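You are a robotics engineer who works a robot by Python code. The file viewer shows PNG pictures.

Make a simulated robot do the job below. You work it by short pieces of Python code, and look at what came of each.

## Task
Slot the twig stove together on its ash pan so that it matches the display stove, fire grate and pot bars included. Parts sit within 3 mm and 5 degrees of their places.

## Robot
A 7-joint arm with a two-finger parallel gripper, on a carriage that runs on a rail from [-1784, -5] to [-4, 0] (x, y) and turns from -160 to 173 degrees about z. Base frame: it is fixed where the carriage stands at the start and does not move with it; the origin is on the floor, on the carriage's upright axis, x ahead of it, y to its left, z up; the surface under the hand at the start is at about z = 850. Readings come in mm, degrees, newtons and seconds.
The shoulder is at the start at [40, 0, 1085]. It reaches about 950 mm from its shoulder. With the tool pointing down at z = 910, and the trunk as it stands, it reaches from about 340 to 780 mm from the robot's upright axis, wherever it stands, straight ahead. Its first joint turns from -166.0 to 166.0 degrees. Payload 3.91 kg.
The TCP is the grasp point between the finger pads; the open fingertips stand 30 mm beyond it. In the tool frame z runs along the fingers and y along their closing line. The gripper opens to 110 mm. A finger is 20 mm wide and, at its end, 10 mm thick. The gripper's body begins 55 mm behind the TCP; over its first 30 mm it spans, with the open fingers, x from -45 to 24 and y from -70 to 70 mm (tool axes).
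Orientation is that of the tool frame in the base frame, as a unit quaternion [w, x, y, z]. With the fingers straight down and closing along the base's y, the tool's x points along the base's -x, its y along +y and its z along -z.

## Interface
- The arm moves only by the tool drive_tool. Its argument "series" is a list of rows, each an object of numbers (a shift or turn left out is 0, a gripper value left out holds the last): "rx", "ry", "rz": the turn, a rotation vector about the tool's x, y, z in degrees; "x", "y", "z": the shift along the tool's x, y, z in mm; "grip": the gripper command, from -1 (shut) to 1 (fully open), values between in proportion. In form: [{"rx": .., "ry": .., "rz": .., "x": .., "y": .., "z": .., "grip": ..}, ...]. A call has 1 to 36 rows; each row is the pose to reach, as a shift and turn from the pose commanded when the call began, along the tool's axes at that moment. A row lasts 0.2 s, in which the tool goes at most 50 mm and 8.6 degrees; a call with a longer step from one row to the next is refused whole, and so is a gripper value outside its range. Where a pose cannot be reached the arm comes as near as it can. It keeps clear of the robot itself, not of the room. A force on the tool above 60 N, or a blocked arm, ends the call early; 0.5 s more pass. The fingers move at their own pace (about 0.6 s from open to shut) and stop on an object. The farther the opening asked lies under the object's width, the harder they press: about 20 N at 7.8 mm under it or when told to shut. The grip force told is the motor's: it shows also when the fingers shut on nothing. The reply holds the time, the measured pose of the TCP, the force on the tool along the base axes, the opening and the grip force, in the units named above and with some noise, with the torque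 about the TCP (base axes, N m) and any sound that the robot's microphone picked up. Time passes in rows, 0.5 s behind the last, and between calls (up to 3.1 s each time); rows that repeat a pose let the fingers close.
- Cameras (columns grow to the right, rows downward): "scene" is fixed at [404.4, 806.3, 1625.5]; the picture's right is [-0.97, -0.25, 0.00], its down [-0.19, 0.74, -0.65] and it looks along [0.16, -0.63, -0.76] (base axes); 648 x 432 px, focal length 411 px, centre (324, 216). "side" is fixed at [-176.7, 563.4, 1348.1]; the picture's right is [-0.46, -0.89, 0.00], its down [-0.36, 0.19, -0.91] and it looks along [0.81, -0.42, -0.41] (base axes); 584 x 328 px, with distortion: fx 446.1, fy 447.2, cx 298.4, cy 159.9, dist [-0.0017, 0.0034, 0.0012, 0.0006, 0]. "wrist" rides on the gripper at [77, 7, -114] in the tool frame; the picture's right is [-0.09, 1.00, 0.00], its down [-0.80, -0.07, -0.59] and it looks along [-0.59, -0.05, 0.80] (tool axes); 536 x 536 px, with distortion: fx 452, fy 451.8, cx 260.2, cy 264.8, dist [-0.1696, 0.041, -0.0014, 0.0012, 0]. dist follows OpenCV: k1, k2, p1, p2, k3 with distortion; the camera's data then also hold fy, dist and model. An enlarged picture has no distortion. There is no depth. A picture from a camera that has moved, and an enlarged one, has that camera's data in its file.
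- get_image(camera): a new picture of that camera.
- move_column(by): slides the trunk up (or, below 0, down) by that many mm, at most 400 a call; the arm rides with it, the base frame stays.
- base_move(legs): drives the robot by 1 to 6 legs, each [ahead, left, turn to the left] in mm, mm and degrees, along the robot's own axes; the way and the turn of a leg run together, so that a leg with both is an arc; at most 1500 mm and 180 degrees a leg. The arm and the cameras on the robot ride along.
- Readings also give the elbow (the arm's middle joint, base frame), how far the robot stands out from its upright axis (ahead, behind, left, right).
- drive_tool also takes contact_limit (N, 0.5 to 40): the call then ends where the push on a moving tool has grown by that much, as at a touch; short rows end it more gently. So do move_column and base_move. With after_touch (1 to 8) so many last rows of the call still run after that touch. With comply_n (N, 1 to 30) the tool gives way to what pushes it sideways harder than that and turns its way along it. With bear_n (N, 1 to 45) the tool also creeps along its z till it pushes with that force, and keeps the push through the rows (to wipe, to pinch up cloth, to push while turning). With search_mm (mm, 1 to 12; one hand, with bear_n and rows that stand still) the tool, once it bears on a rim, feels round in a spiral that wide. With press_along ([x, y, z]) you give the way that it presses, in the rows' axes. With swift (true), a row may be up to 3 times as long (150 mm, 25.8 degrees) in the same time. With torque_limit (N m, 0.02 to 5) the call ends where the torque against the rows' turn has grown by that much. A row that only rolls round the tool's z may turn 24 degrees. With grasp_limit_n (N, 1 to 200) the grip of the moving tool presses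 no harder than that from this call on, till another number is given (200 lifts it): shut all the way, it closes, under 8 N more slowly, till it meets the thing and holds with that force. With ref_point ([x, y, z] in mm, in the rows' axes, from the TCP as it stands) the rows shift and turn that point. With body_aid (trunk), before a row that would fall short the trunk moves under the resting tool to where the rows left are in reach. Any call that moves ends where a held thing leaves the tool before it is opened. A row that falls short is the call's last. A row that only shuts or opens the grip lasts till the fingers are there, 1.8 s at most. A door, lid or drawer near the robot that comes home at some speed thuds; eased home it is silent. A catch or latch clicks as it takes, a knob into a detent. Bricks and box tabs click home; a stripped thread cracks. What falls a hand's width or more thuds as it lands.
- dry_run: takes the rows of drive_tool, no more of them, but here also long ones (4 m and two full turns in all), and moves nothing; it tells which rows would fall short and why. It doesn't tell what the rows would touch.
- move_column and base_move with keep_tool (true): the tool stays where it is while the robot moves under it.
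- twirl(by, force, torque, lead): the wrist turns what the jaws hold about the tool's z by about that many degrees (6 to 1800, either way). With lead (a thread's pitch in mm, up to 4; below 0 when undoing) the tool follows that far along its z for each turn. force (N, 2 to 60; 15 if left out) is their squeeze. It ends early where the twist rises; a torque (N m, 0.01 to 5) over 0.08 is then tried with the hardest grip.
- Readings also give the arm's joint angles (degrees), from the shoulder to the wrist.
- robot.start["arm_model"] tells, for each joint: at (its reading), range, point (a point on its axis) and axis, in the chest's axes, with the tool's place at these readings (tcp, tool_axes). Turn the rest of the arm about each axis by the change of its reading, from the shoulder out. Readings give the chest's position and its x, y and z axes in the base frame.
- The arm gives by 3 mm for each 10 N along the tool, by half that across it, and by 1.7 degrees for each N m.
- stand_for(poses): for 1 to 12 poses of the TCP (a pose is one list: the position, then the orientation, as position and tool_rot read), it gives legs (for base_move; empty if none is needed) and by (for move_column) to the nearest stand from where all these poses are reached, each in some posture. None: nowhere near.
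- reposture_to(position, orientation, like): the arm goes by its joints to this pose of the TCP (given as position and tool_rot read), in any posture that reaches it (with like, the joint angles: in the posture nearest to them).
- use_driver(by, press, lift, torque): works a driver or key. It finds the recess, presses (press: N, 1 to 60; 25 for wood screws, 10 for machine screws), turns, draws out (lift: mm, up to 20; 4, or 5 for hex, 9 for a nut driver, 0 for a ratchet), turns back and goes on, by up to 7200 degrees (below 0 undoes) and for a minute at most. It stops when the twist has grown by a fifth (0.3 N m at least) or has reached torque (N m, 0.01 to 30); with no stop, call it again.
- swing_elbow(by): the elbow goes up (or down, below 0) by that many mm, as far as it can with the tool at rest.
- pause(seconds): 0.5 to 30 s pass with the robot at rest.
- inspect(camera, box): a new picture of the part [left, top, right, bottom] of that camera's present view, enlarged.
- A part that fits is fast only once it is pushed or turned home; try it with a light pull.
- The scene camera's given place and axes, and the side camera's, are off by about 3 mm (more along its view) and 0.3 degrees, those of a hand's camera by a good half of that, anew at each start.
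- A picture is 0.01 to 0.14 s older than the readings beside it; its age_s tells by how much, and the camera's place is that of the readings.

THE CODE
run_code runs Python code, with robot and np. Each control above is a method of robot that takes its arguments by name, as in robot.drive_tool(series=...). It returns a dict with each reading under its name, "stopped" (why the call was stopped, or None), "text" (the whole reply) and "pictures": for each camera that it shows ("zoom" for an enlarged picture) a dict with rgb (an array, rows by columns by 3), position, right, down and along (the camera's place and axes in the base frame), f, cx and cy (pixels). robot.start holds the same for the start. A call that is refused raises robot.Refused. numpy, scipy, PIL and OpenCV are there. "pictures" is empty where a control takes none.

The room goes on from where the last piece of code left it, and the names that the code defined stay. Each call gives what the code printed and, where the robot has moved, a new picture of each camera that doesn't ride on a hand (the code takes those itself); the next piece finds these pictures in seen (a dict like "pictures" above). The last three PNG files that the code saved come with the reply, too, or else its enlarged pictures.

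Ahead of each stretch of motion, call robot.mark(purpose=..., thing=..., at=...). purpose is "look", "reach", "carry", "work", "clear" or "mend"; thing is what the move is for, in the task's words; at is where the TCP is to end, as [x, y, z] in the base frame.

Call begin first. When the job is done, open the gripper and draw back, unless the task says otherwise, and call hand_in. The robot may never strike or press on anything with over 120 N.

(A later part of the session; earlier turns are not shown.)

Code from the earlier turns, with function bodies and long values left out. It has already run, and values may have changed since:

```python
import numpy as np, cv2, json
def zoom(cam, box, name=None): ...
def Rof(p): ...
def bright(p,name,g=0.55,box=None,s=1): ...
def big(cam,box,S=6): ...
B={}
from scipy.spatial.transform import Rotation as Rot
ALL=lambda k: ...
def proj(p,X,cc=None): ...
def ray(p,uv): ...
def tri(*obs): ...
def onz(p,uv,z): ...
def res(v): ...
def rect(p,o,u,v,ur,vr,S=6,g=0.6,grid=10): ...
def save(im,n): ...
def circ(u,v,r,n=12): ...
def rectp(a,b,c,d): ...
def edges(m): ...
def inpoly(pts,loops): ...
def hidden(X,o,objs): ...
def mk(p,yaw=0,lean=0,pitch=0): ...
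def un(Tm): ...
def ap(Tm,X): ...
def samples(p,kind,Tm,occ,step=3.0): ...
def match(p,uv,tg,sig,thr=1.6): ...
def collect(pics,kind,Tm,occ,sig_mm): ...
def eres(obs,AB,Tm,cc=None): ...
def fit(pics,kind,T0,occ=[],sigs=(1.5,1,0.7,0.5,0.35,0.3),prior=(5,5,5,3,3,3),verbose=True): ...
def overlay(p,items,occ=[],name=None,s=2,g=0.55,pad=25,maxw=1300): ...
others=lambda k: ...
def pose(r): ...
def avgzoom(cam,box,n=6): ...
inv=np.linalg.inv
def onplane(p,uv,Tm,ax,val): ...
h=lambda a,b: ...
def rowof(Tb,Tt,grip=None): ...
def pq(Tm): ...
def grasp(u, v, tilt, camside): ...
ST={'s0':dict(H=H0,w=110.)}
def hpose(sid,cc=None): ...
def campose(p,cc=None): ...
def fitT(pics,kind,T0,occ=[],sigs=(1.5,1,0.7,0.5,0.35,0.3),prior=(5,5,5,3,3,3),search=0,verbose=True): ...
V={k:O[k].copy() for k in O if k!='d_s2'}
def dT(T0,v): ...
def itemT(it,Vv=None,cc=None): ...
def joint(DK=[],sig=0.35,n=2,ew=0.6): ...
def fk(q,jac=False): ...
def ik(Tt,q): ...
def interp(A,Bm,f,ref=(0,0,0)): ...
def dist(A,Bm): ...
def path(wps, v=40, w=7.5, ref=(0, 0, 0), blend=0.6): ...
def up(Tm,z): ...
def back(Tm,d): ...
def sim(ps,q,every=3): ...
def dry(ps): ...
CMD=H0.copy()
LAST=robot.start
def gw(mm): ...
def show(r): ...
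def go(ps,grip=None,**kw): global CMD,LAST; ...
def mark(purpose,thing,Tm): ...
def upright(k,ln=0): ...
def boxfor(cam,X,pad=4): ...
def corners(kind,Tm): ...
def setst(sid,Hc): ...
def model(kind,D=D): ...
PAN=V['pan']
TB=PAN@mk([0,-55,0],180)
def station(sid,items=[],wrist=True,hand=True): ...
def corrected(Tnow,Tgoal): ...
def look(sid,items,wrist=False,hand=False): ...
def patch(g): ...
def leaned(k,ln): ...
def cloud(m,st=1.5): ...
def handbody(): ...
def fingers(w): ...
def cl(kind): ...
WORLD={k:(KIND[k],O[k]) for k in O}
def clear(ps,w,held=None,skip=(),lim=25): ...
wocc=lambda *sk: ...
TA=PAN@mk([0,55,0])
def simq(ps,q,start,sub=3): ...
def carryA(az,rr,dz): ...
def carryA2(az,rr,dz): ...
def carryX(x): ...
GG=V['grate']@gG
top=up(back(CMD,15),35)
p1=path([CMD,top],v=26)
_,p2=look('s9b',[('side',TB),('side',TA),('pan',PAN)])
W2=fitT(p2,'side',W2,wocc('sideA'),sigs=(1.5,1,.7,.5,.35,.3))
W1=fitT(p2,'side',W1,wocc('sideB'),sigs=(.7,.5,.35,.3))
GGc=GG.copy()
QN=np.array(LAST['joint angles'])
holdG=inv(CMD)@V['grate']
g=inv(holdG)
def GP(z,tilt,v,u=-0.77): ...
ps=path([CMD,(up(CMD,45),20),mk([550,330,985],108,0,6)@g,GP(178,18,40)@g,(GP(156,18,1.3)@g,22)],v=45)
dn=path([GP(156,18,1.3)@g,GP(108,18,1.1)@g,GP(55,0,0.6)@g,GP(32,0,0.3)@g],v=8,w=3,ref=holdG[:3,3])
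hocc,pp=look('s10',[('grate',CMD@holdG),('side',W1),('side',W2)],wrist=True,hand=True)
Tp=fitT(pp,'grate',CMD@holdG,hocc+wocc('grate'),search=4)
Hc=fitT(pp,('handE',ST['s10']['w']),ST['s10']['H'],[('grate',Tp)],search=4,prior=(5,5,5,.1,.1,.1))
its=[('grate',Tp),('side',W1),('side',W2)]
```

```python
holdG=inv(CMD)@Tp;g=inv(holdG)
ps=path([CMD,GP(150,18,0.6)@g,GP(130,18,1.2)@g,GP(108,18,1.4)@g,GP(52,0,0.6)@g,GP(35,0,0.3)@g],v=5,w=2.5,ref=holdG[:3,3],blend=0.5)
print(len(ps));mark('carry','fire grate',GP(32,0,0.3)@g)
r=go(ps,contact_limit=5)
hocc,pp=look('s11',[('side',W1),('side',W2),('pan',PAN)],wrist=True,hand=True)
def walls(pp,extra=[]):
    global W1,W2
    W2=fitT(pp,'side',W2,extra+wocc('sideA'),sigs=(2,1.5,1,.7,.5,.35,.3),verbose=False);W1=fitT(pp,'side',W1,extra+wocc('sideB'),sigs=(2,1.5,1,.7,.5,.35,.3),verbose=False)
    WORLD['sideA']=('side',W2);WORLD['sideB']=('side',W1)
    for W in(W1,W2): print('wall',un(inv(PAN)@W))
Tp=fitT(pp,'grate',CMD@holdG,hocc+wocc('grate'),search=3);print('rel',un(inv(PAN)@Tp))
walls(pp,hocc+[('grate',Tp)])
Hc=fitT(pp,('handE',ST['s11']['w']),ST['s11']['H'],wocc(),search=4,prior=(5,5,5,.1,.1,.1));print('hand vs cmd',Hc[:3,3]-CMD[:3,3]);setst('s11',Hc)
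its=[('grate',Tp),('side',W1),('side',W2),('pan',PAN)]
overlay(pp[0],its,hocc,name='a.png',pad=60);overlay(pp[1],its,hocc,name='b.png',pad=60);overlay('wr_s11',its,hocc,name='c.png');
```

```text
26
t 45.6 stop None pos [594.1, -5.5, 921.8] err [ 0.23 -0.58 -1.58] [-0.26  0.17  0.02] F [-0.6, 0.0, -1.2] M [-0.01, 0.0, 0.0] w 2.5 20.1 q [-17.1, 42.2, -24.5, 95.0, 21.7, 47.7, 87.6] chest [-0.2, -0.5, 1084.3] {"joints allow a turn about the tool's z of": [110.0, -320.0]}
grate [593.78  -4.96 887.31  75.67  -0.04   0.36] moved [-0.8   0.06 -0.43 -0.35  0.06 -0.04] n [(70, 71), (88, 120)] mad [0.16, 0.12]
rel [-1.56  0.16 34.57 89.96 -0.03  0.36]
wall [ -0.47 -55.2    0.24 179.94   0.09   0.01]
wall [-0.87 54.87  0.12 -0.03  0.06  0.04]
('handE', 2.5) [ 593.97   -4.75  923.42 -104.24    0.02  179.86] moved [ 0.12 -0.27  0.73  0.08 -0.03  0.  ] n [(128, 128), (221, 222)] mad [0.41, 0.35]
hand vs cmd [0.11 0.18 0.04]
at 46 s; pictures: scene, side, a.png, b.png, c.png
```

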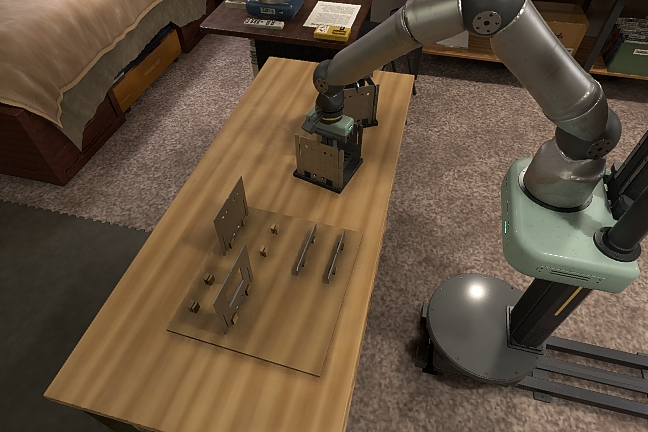

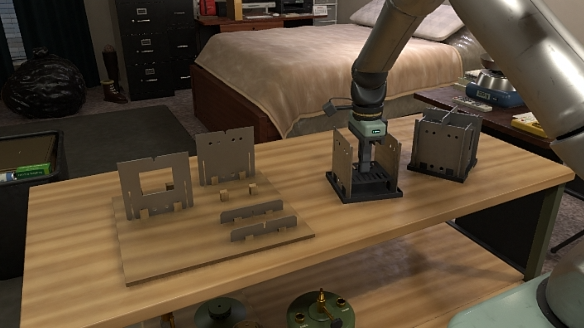

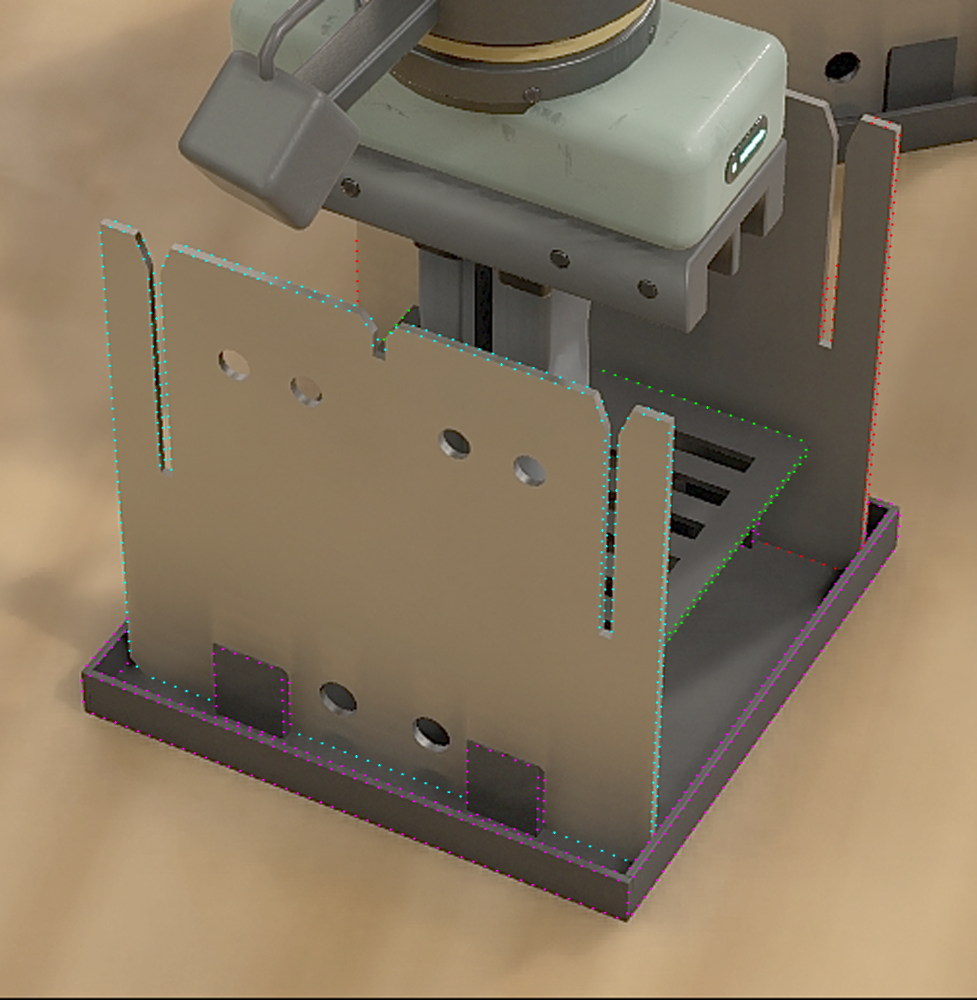

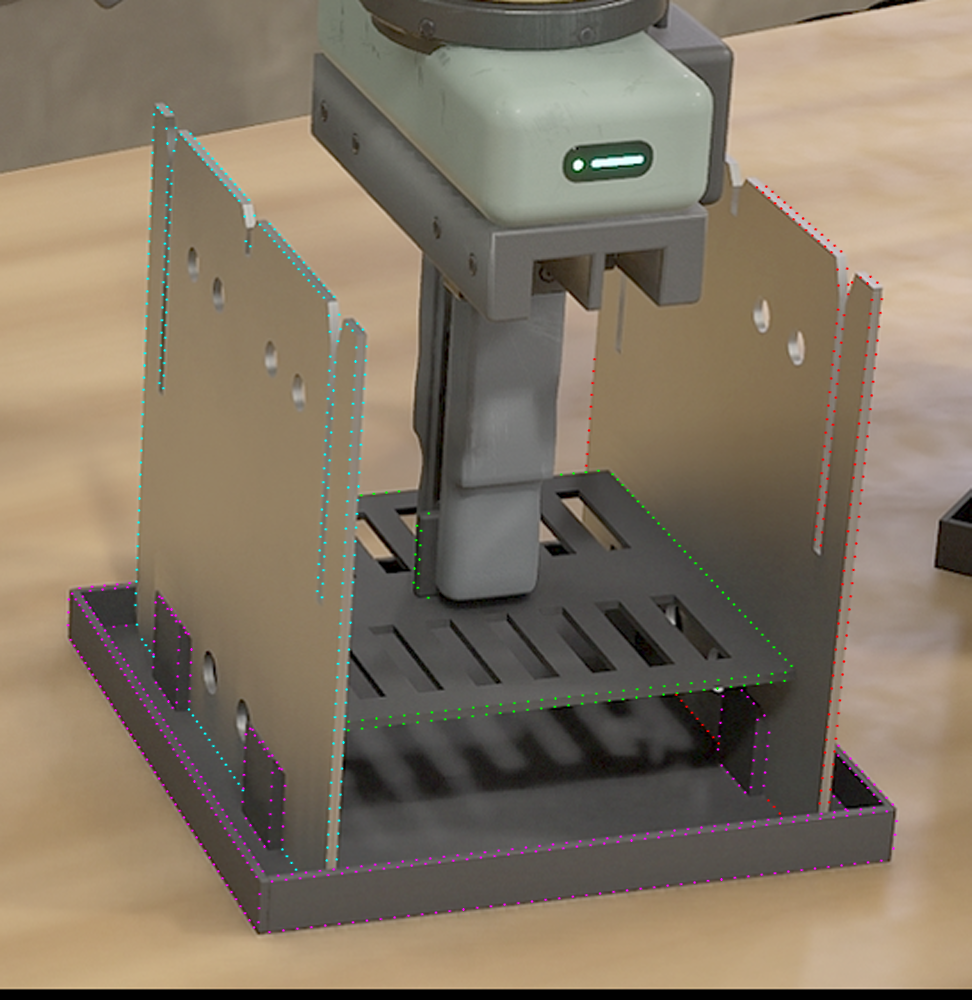

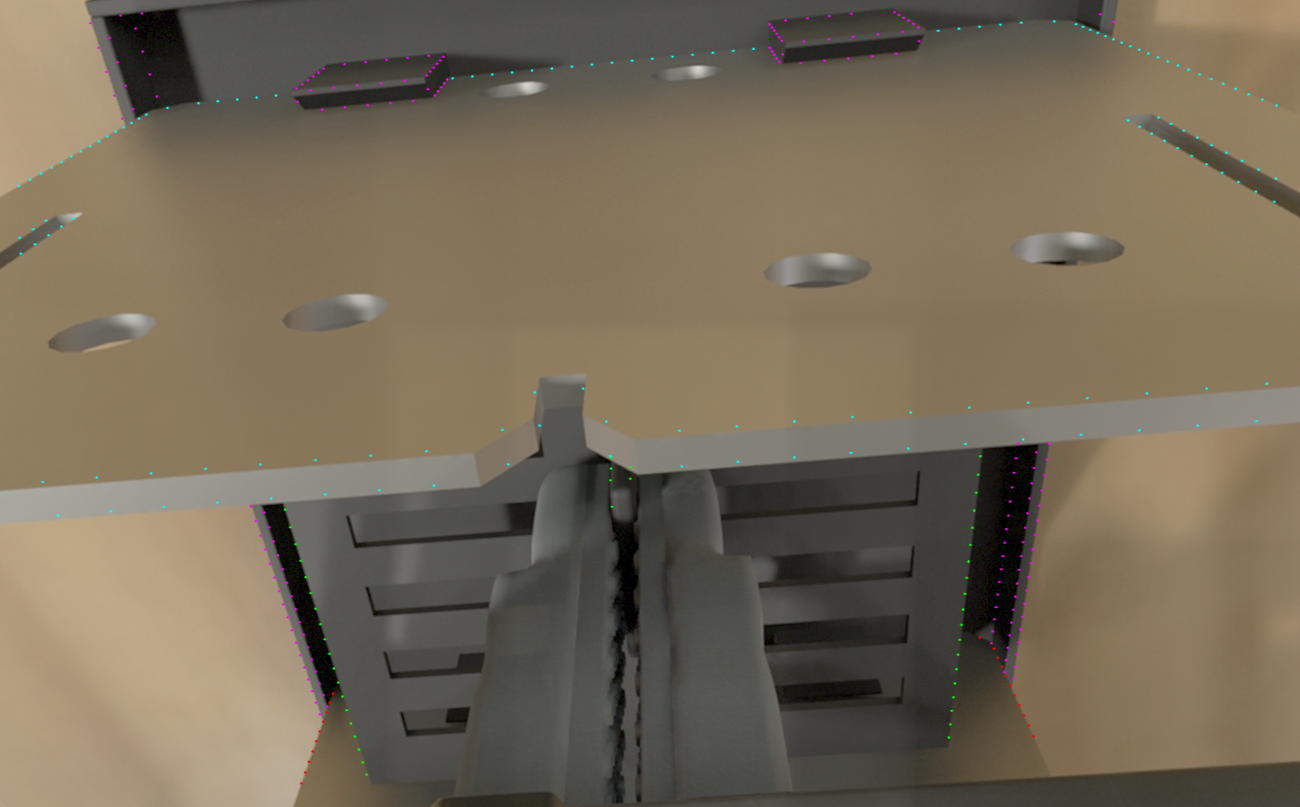

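```python
holdG=inv(CMD)@Tp;g=inv(holdG)
ps=[GP(33.6,0,-0.1,-0.55)@g,GP(32.3,0,-0.1,-0.55)@g,GP(31.3,0,-0.1,-0.55)@g]
mark('carry','fire grate',ps[-1])
r=go(ps,contact_limit=5)
hocc,pp=look('s12',[('side',W1),('side',W2),('pan',PAN)])
Tp=fitT(pp,'grate',CMD@holdG,hocc+wocc('grate'),search=2);print('rel',un(inv(PAN)@Tp))
walls(pp,hocc+[('grate',Tp)]);GR=Tp;WORLD['grate']=('grate',GR)
overlay(pp[1],[('grate',Tp),('side',W1),('side',W2),('pan',PAN)],hocc,name='b.png',pad=60)
QN=np.array(LAST['joint angles'])
# plan next: window wall and back wall
for k in('win','back'):
  for tl in(18,22,25,28):
    for u,v in[(8,97),(0,97)]:
        g=grasp(u,v,tl,1);G=leaned(k,-1.2)@g
        print(k,tl,u,[np.linalg.norm(ap(x,[0,0,-205])-[39.7,-.5,1085]).round(1) for x in(G,leaned(k,-1.2)@mk([0,0,30])@g,back(G,45))],patch(g)[1])
```

```text
t 46.4 stop None pos [595.2, -6.2, 920.7] err [ 0.46 -0.55  0.59] [-0.01 -0.18  0.05] F [0.3, -0.7, 0.0] M [-0.07, 0.07, 0.04] w 2.5 19.3 q [-16.4, 42.3, -24.1, 95.1, 22.2, 47.2, 86.9] chest [-0.3, -0.5, 1084.4] {"joints allow a turn about the tool's z of": [110.0, -320.0]}
grate [594.82  -6.5  885.37  75.68  -0.13  -0.25] moved [ 0.13 -1.04  1.33  0.22 -0.19 -0.03] n [(68, 71), (98, 118)] mad [0.19, 0.09]
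rel [-0.17 -1.08 32.63 89.97 -0.13 -0.26]
wall [ -0.52 -55.16   0.21 179.93  -0.3   -0.02]
wall [-0.88 54.87  0.14 -0.03  0.07  0.04]
win 18 8 [np.float64(738.3), np.float64(742.2), np.float64(736.6)] [  2.43 112.79]
win 18 0 [np.float64(733.9), np.float64(737.8), np.float64(732.4)] [ -5.96 113.  ]
win 22 8 [np.float64(729.2), np.float64(732.9), np.float64(725.8)] [  0.95 112.78]
win 22 0 [np.float64(724.9), np.float64(728.6), np.float64(721.6)] [ -7.23 113.31]
win 25 8 [np.float64(722.6), np.float64(726.2), np.float64(717.9)] [ -0.18 112.77]
win 25 0 [np.float64(718.4), np.float64(722.0), np.float64(713.9)] [ -8.21 113.48]
win 28 8 [np.float64(716.3), np.float64(719.7), np.float64(710.3)] [ -1.37 112.82]
win 28 0 [np.float64(712.2), np.float64(715.6), np.float64(706.4)] [ -9.32 113.5 ]
back 18 8 [np.float64(737.8), np.float64(741.6), np.float64(739.3)] [  2.43 112.79]
back 18 0 [np.float64(735.2), np.float64(739.1), np.float64(736.8)] [ -5.96 113.  ]
back 22 8 [np.float64(732.3), np.float64(736.0), np.float64(732.7)] [  0.95 112.78]
back 22 0 [np.float64(729.9), np.float64(733.5), np.float64(730.5)] [ -7.23 113.31]
back 25 8 [np.float64(728.4), np.float64(731.9), np.float64(728.1)] [ -0.18 112.77]
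back 25 0 [np.float64(726.1), np.float64(729.6), np.float64(726.0)] [ -8.21 113.48]
back 28 8 [np.float64(724.8), np.float64(728.0), np.float64(723.7)] [ -1.37 112.82]
back 28 0 [np.float64(722.6), np.float64(725.8), np.float64(721.8)] [ -9.32 113.5 ]
at 46 s; pictures: scene, side, b.png
```

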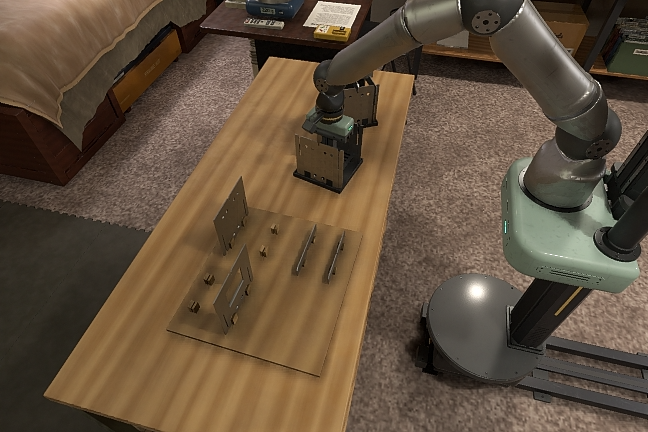

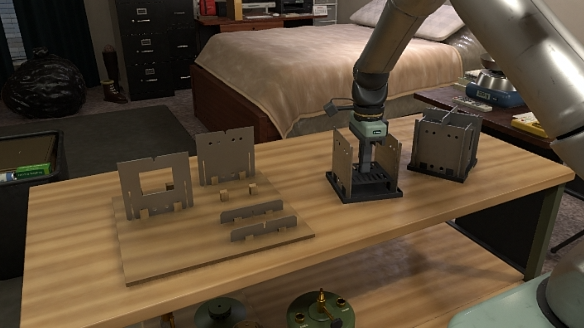

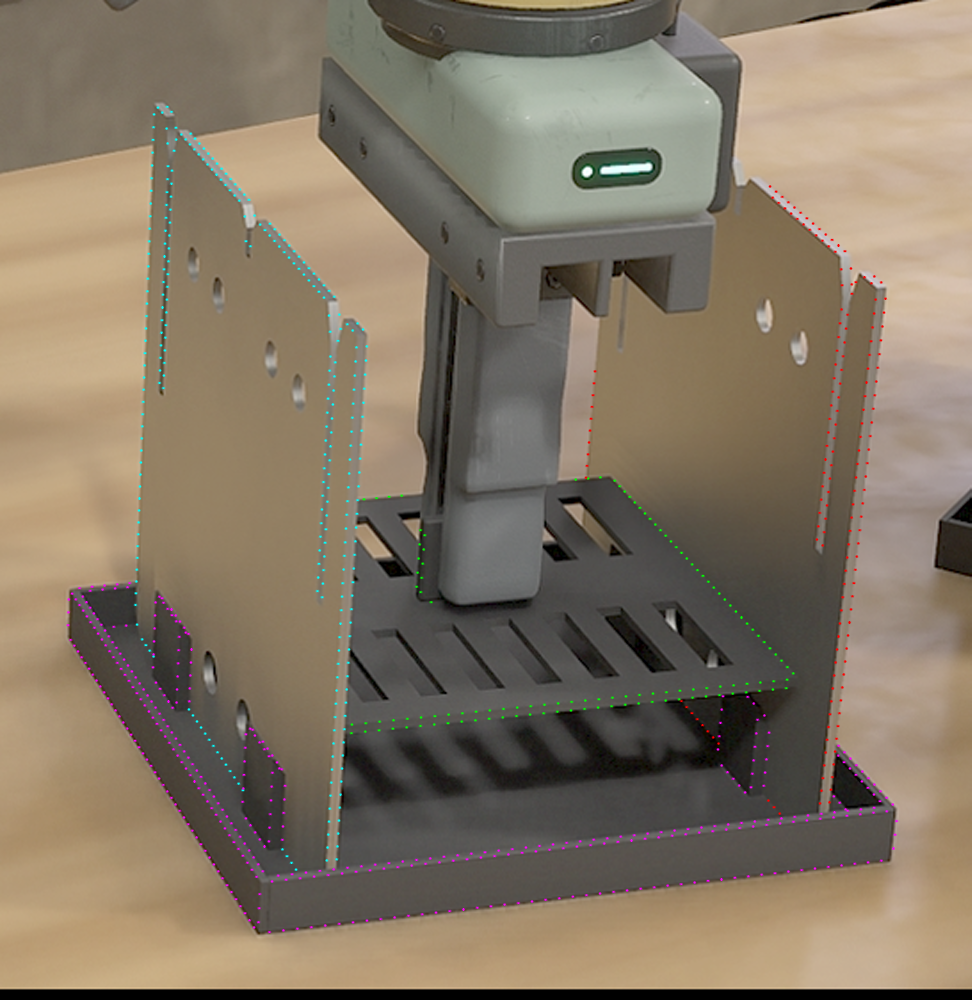

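```python
gK=grasp(8,97,25,1);GK=leaned('back',-0.8)@gK
def bias(Tm,d): Tm=Tm.copy();Tm[:3,3]+=d;return Tm
GKc=bias(GK,[0,0.6,0.3])
top=up(CMD,112);p1=path([CMD,top],v=35)
p2=path([top,up(back(GKc,55),5),(GKc,20)],v=45)
clear(p1+p2,22);qs,err=simq(p1+p2,QN,CMD);print(qs[::3].round(),err);print(dry(p1+p2))
TK=PAN@mk([55-0.7,-0.15,0],-90)
def carryK(start,hold):
    g=inv(hold)
    return path([start,(start@hold@mk([0,0,40])@g,14),mk([685,205,930],130)@g,mk([630,135,980],188)@g,mk([645,20,1008],250)@g,(up(TK,152)@g,30),(up(TK,139)@g,10)],v=42,w=8,ref=hold[:3,3])
p3=carryK(GKc,inv(gK));qs,err=simq(p3,qs[-1],GKc);print(qs[::2].round(),err,[np.linalg.norm(ap(p,[0,0,-205])-[39.7,-.5,1085]).round() for p in p3])
_c=CMD;CMD=GKc;clear(p3,2,('back',inv(gK)),skip=('back',));CMD=_c
```

```text
clear(16 rows): ['fing-sideA 19.0@6', 'body-sideB 9.3@0', 'fing-back 8.9@13', 'fing-grate 5.8@0']
[[-16.  42. -24.  95.  22.  47.  87.]
 [-18.  36. -27.  93.  19.  55.  89.]
 [-19.  34. -27.  89.  19.  61.  91.]
 [-18.  44. -19.  71.  28.  67.  92.]
 [-17.  60. -12.  40.  35.  77.  97.]
 [-18.  67. -11.  34.  36.  75.  98.]] 0.027698364662929513
every row is in reach
[[-18.  67. -11.  34.  36.  74.  98.]
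 [-18.  67. -12.  32.  35.  76.  99.]
 [-17.  66. -11.  30.  35.  80.  97.]
 [-15.  65.  -9.  30.  33.  88.  83.]
 [-13.  64.  -8.  31.  31.  95.  68.]
 [-13.  63.  -8.  29.  27. 103.  54.]
 [-13.  64.  -8.  26.  23. 110.  40.]
 [-13.  62.  -8.  28.  17. 114.  24.]
 [-15.  57.  -9.  35.  10. 113.   7.]
 [-15.  55.  -9.  37.   3. 112. -10.]
 [-15.  53.  -9.  41.  -4. 109. -27.]
 [-14.  49.  -8.  48. -10. 103. -42.]
 [-13.  44.  -7.  55. -16.  95. -57.]
 [-10.  41.  -6.  61. -19.  87. -68.]
 [-10.  41.  -6.  63. -20.  85. -68.]] 0.02647748835389836 [np.float64(731.0), np.float64(733.0), np.float64(735.0), np.float64(735.0), np.float64(735.0), np.float64(735.0), np.float64(735.0), np.float64(734.0), np.float64(734.0), np.float64(736.0), np.float64(738.0), np.float64(739.0), np.float64(739.0), np.float64(737.0), np.float64(734.0), np.float64(730.0), np.float64(727.0), np.float64(726.0), np.float64(723.0), np.float64(720.0), np.float64(715.0), np.float64(708.0), np.float64(701.0), np.float64(692.0), np.float64(683.0), np.float64(676.0), np.float64(672.0), np.float64(671.0)]
clear(28 rows): ['held-sideA 8.0@19', 'held-sideB 9.7@27', 'held-rack2 0.2@0']
at 46 s; pictures: scene, side
```

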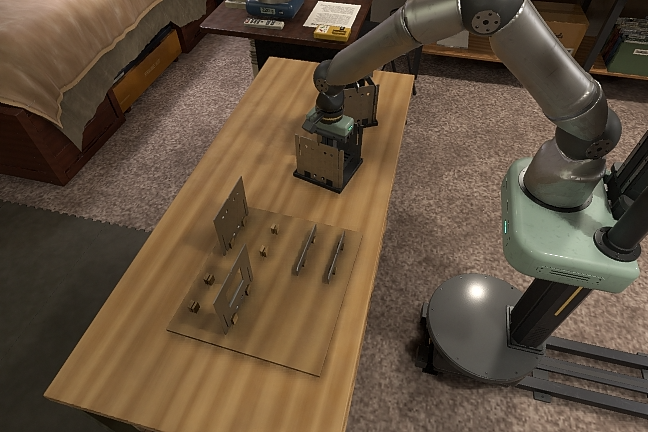

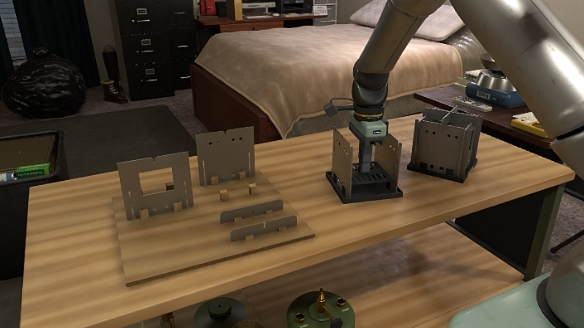

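```python
mark('clear','fire grate',top)
r=go([CMD]+p1,grip=gw(24))
mark('reach','back wall',GKc)
r=go(p2+[GKc],grip=[gw(24)]*len(p2)+[-1])
QN=np.array(LAST['joint angles'])
hocc,pp=look('s13',[('back',V['back'])],wrist=True)
Tp=fitT(pp,'back',CMD@inv(gK),hocc+wocc('back'),search=2);holdK=inv(CMD)@Tp
bright(B['wr_s13'],'a.png')
_,p2_=look('s13b',[('side',W1),('side',W2),('pan',PAN)])
GR=fitT(p2_,'grate',GR,wocc('grate'),search=1.5);print('grate',un(inv(PAN)@GR));WORLD['grate']=('grate',GR);walls(p2_)
its=[('grate',GR),('side',W1),('side',W2),('pan',PAN)];overlay(p2_[0],its,name='b.png');overlay(p2_[1],its,name='c.png')
def carryK(start,hold):
    g=inv(hold)
    return path([start,(start@hold@mk([0,0,42])@g,14),mk([695,205,965],130,0,11)@g,mk([648,125,1022],188,0,15)@g,mk([646,15,1016],248,0,4)@g,(up(TK,153)@g,30),(up(TK,139)@g,10)],v=42,w=8,ref=hold[:3,3])
p3=carryK(CMD,holdK);qs,err=simq(p3,QN,CMD);print(qs[::2].round(),err,[int(np.linalg.norm(ap(p,[0,0,-205])-[39.7,-.5,1085])) for p in p3])
clear(p3,2,('back',holdK),skip=('back',));print(dry(p3))
```

```text
t 48.4 stop None pos [593.7, -5.7, 1030.6] err [-1.04 -0.05 -1.51] [-0.01 -0.18  0.05] F [0.6, -0.2, 0.2] M [0.03, -0.02, 0.01] w 23.4 0.2 q [-18.8, 33.4, -27.8, 90.7, 17.4, 60.0, 90.5] chest [-0.2, -0.5, 1084.3] {"joints allow a turn about the tool's z of": [110.0, -320.0]}
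t 51.4 stop None pos [747.0, 271.5, 981.9] err [-0.53 -0.13 -1.43] [ 0.   -0.03  0.14] F [0.0, 0.4, -0.6] M [0.02, 0.04, -0.01] w 1.6 19.6 q [-17.8, 67.0, -10.4, 34.2, 34.7, 73.3, 98.1] chest [-0.3, -0.5, 1084.3] {"joints allow a turn about the tool's z of": [80.0, -280.0]}
back [749.31 275.7  858.8   87.61  -0.9   -0.01] moved [-0.15 -0.53 -0.35  0.   -0.1   0.01] n [(253, 275), (329, 333)] mad [0.08, 0.21]
grate [593.81  -5.72 885.58  75.86   0.01  -0.06] moved [-1.02  0.78  0.21 -0.15  0.19  0.17] n [(86, 86), (144, 159)] mad [0.18, 0.11]
grate [-1.35 -0.57 32.84 90.14  0.02 -0.07]
wall [ -0.61 -55.12   0.17 179.95  -0.03  -0.06]
wall [-0.89 54.87  0.15 -0.03 -0.09  0.04]
[[-18.  67. -10.  34.  35.  73.  98.]
 [-18.  67. -11.  32.  35.  76.  99.]
 [-17.  66. -11.  29.  34.  80.  99.]
 [-17.  64. -11.  28.  30.  88.  87.]
 [-18.  60. -11.  31.  26.  93.  72.]
 [-19.  55. -11.  38.  21.  95.  57.]
 [-18.  50. -10.  45.  16.  95.  41.]
 [-17.  45.  -9.  51.  12.  94.  24.]
 [-16.  41.  -8.  57.   7.  93.   8.]
 [-14.  40.  -6.  58.   2.  94.  -7.]
 [-12.  41.  -5.  57.  -4.  95. -23.]
 [-10.  41.  -4.  56.  -9.  95. -39.]
 [ -9.  41.  -3.  58. -15.  93. -54.]
 [ -8.  40.  -2.  62. -21.  88. -66.]
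 [ -8.  40.  -2.  63. -22.  86. -67.]] 0.02693700336813608 [731, 732, 734, 736, 737, 737, 735, 733, 729, 724, 719, 713, 706, 700, 693, 686, 681, 683, 686, 688, 688, 688, 687, 685, 681, 674, 671, 669]
clear(28 rows): ['held-sideA 10.0@27', 'held-sideB 10.0@27', 'held-rack2 0.1@0']
every row is in reach
at 51 s; pictures: scene, side, a.png, b.png, c.png
```

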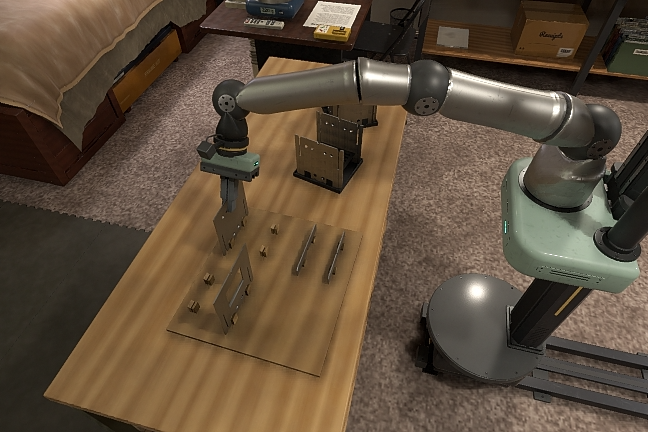

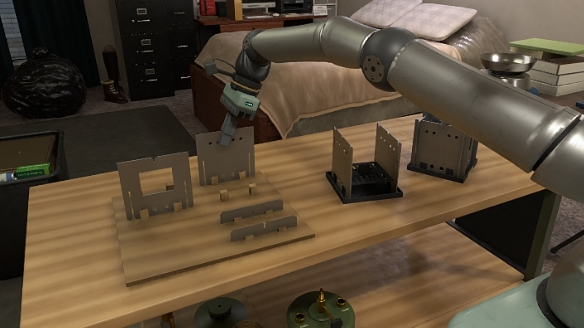

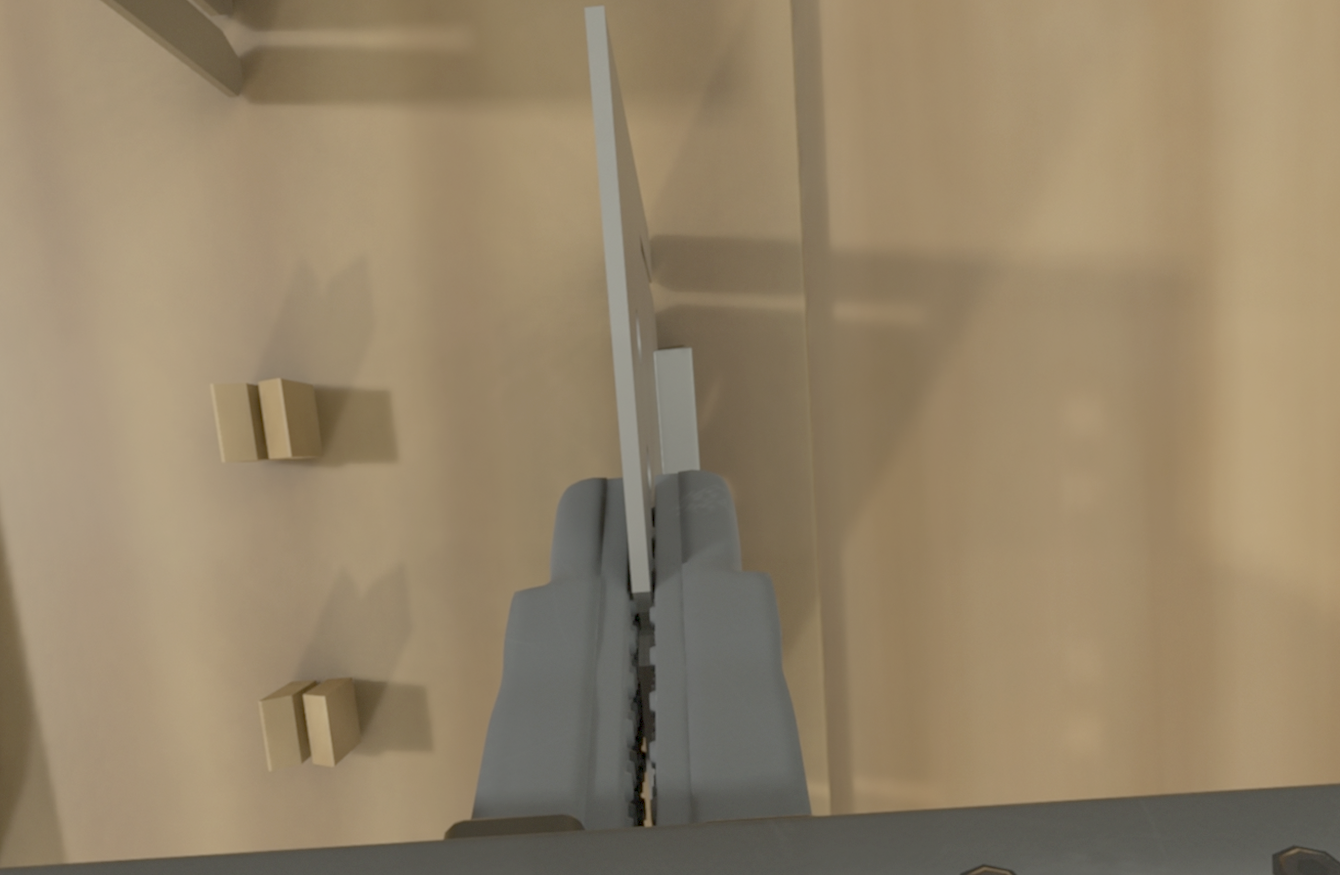

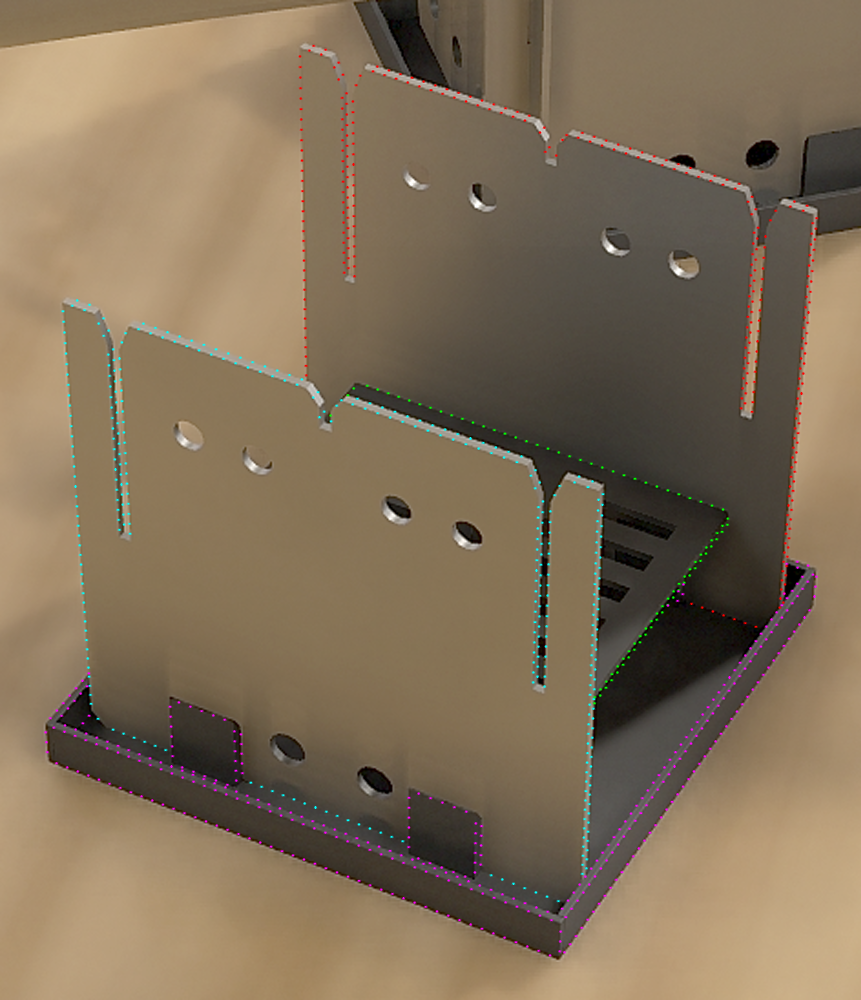

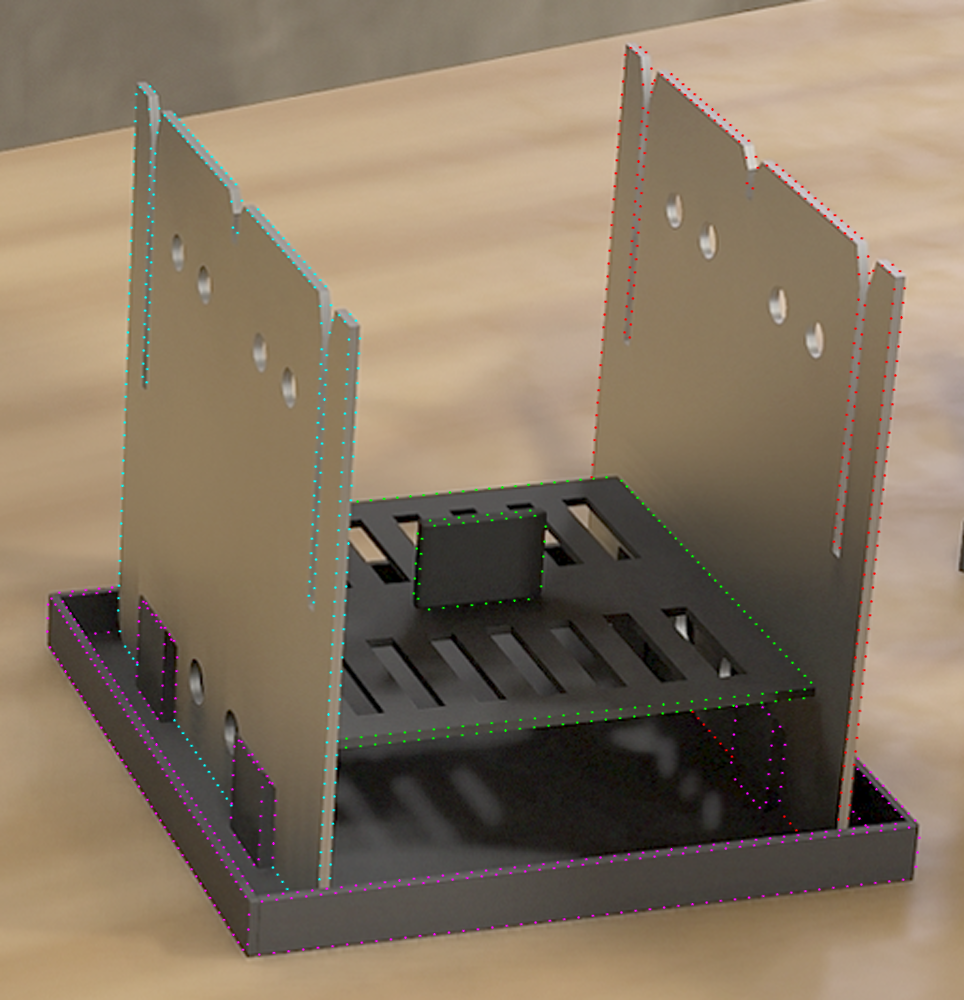

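```python
mark('carry','back wall',TK@inv(holdK))
r=go(p3)
hocc,pp=look('s14',[('back',CMD@holdK),('side',W1),('side',W2)],wrist=True)
Tp=fitT(pp,'back',CMD@holdK,hocc+wocc('back'),search=4);print('rel',un(inv(TK)@Tp))
its=[('back',Tp),('side',W1),('side',W2)]
overlay(pp[0],its,hocc,name='a.png');overlay(pp[1],its,hocc,name='b.png');bright(B['wr_s14'],'c.png')
```

```text
t 57.5 stop None pos [649.0, -14.9, 1115.1] err [ 0.48  0.05 -1.18] [ 0.07 -0.14  0.12] F [-0.4, 0.0, -3.6] M [0.01, 0.01, 0.03] w 1.6 20.4 q [-7.9, 40.3, -3.2, 63.6, -21.4, 85.1, -66.9] chest [-0.2, -0.5, 1084.3] {"joints allow a turn about the tool's z of": [280.0, -110.0]}
back [ 648.06  -18.82  991.15 -104.27    0.16    0.15] moved [ 0.22  0.22 -0.6   0.12 -0.19  0.01] n [(260, 260), (343, 348)] mad [0.12, 0.17]
rel [ -0.26   0.17 138.4    0.01   0.16   0.16]
at 57 s; pictures: scene, side, a.png, b.png, c.png
```

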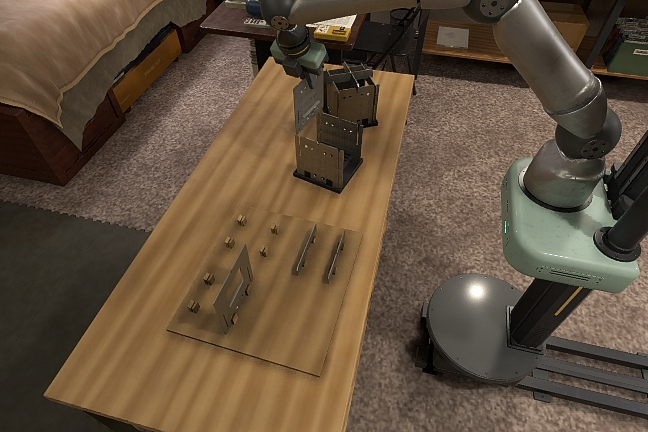

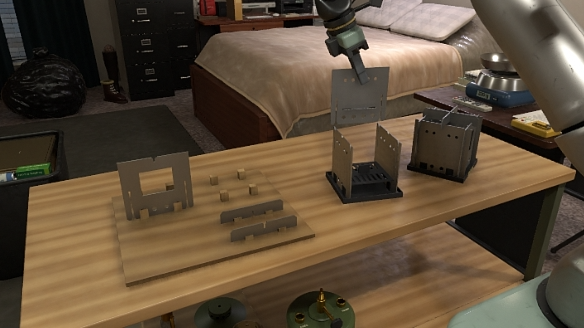

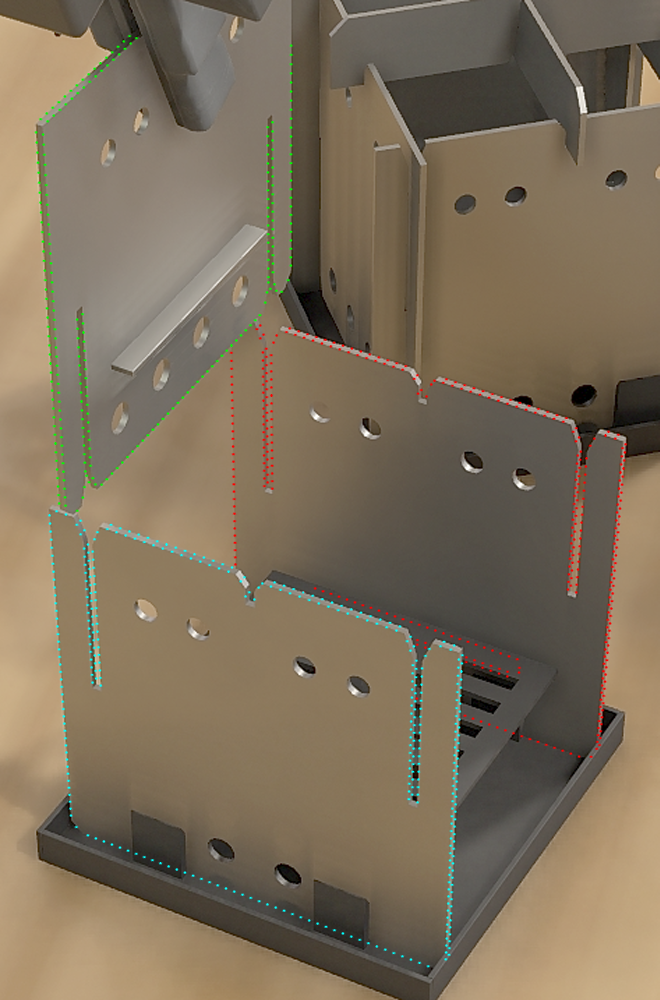

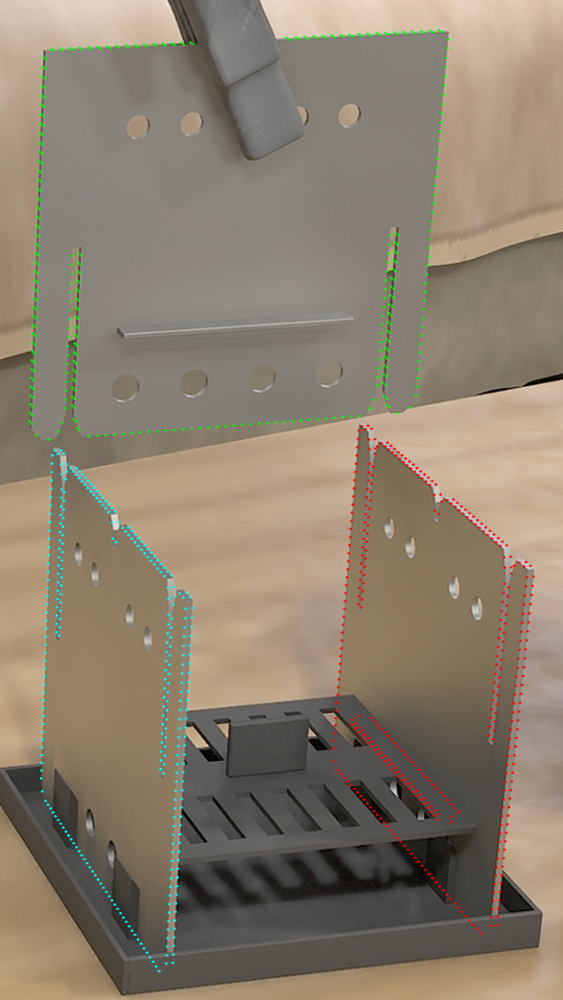

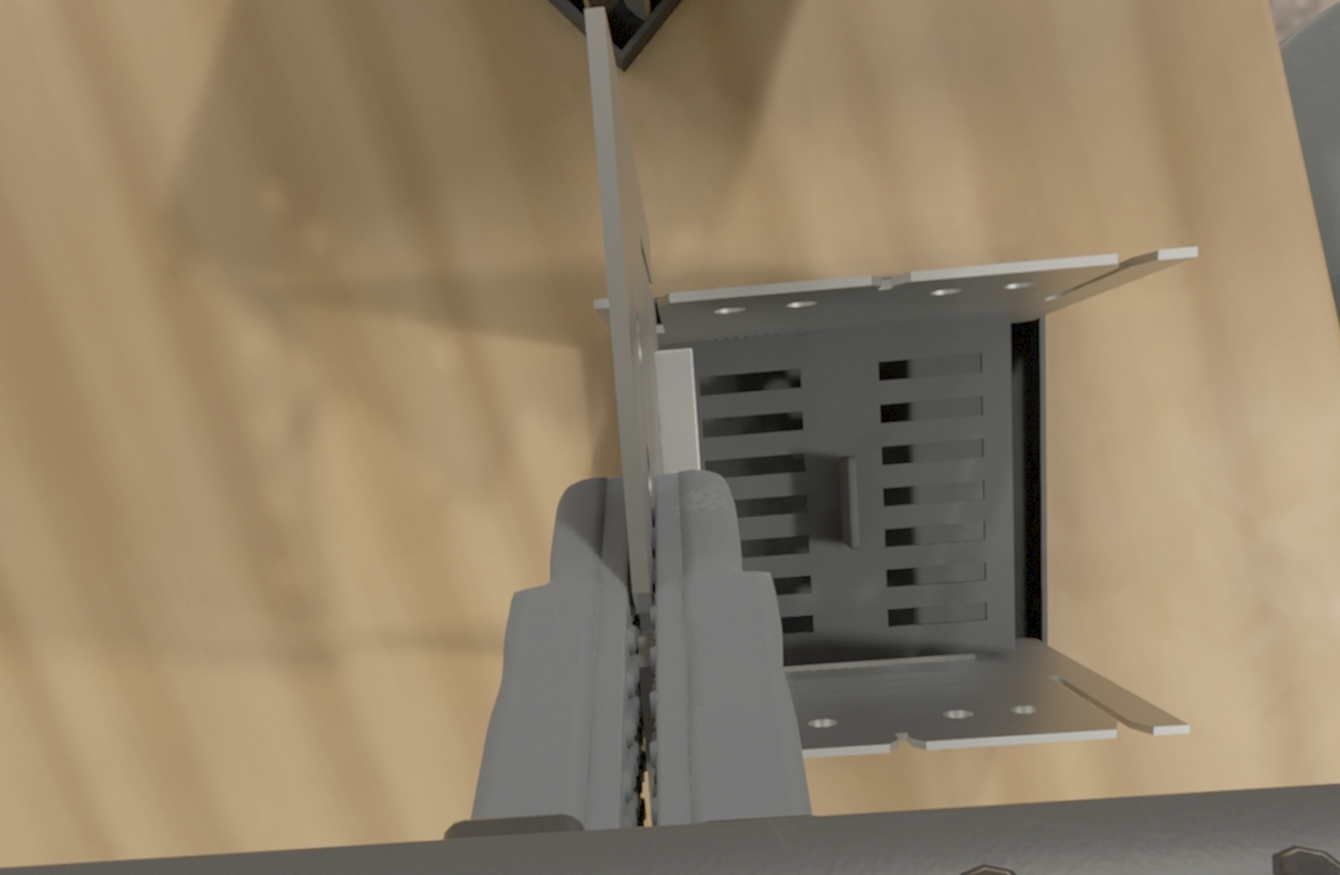

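```python
holdK=inv(CMD)@Tp;g=inv(holdK)
def slide(Tg,g,bx=0.45):
    return path([CMD,(bias(up(Tg,128)@g,[bx*.5,0,0]),5),(bias(up(Tg,100)@g,[bx,0,0]),5),(bias(up(Tg,4)@g,[bx,0,0]),5),(bias(up(Tg,-1.0)@g,[bx,0,0]),2.5)],blend=0.3)
ps=slide(TK,g);print(len(ps));clear(ps,2,skip=('back',))
mark('carry','back wall',ps[-1])
r=go(ps,contact_limit=6)
hocc,pp=look('s15',[('back',CMD@holdK),('side',W1),('side',W2),('pan',PAN)])
Tp=fitT(pp,'back',CMD@holdK,hocc+wocc('back'),search=3);print('rel',un(inv(TK)@Tp));WORLD['back']=('back',Tp);WK=Tp
walls(pp,hocc)
its=[('back',Tp),('side',W1),('side',W2),('grate',GR),('pan',PAN)]
overlay(pp[0],its,hocc,name='a.png');overlay(pp[1],its,hocc,name='b.png');
```

```text
30
clear(30 rows): []
t 63.7 stop None pos [650.5, -15.9, 975.4] err [ 1.33 -0.98 -1.47] [0.23 0.16 0.1 ] F [-0.8, -0.2, -1.2] M [0.11, -0.01, 0.01] w 1.6 20.2 q [-8.1, 47.7, -3.3, 73.0, -22.3, 70.1, -60.5] chest [-0.3, -0.5, 1084.3] {"joints allow a turn about the tool's z of": [280.0, -120.0]}
back [ 647.94  -19.1   852.88 -104.23   -0.27   -0.04] moved [-0.35 -0.05  1.13  0.04  0.27  0.06] n [(133, 133), (184, 184)] mad [0.08, 0.28]
rel [ 0.03  0.11  0.13  0.06 -0.28 -0.03]
wall [ -0.53 -55.18   0.16 179.96   0.02  -0.04]
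wall [-0.6  54.95  0.13 -0.09  0.18  0.06]
at 64 s; pictures: scene, side, a.png, b.png
```

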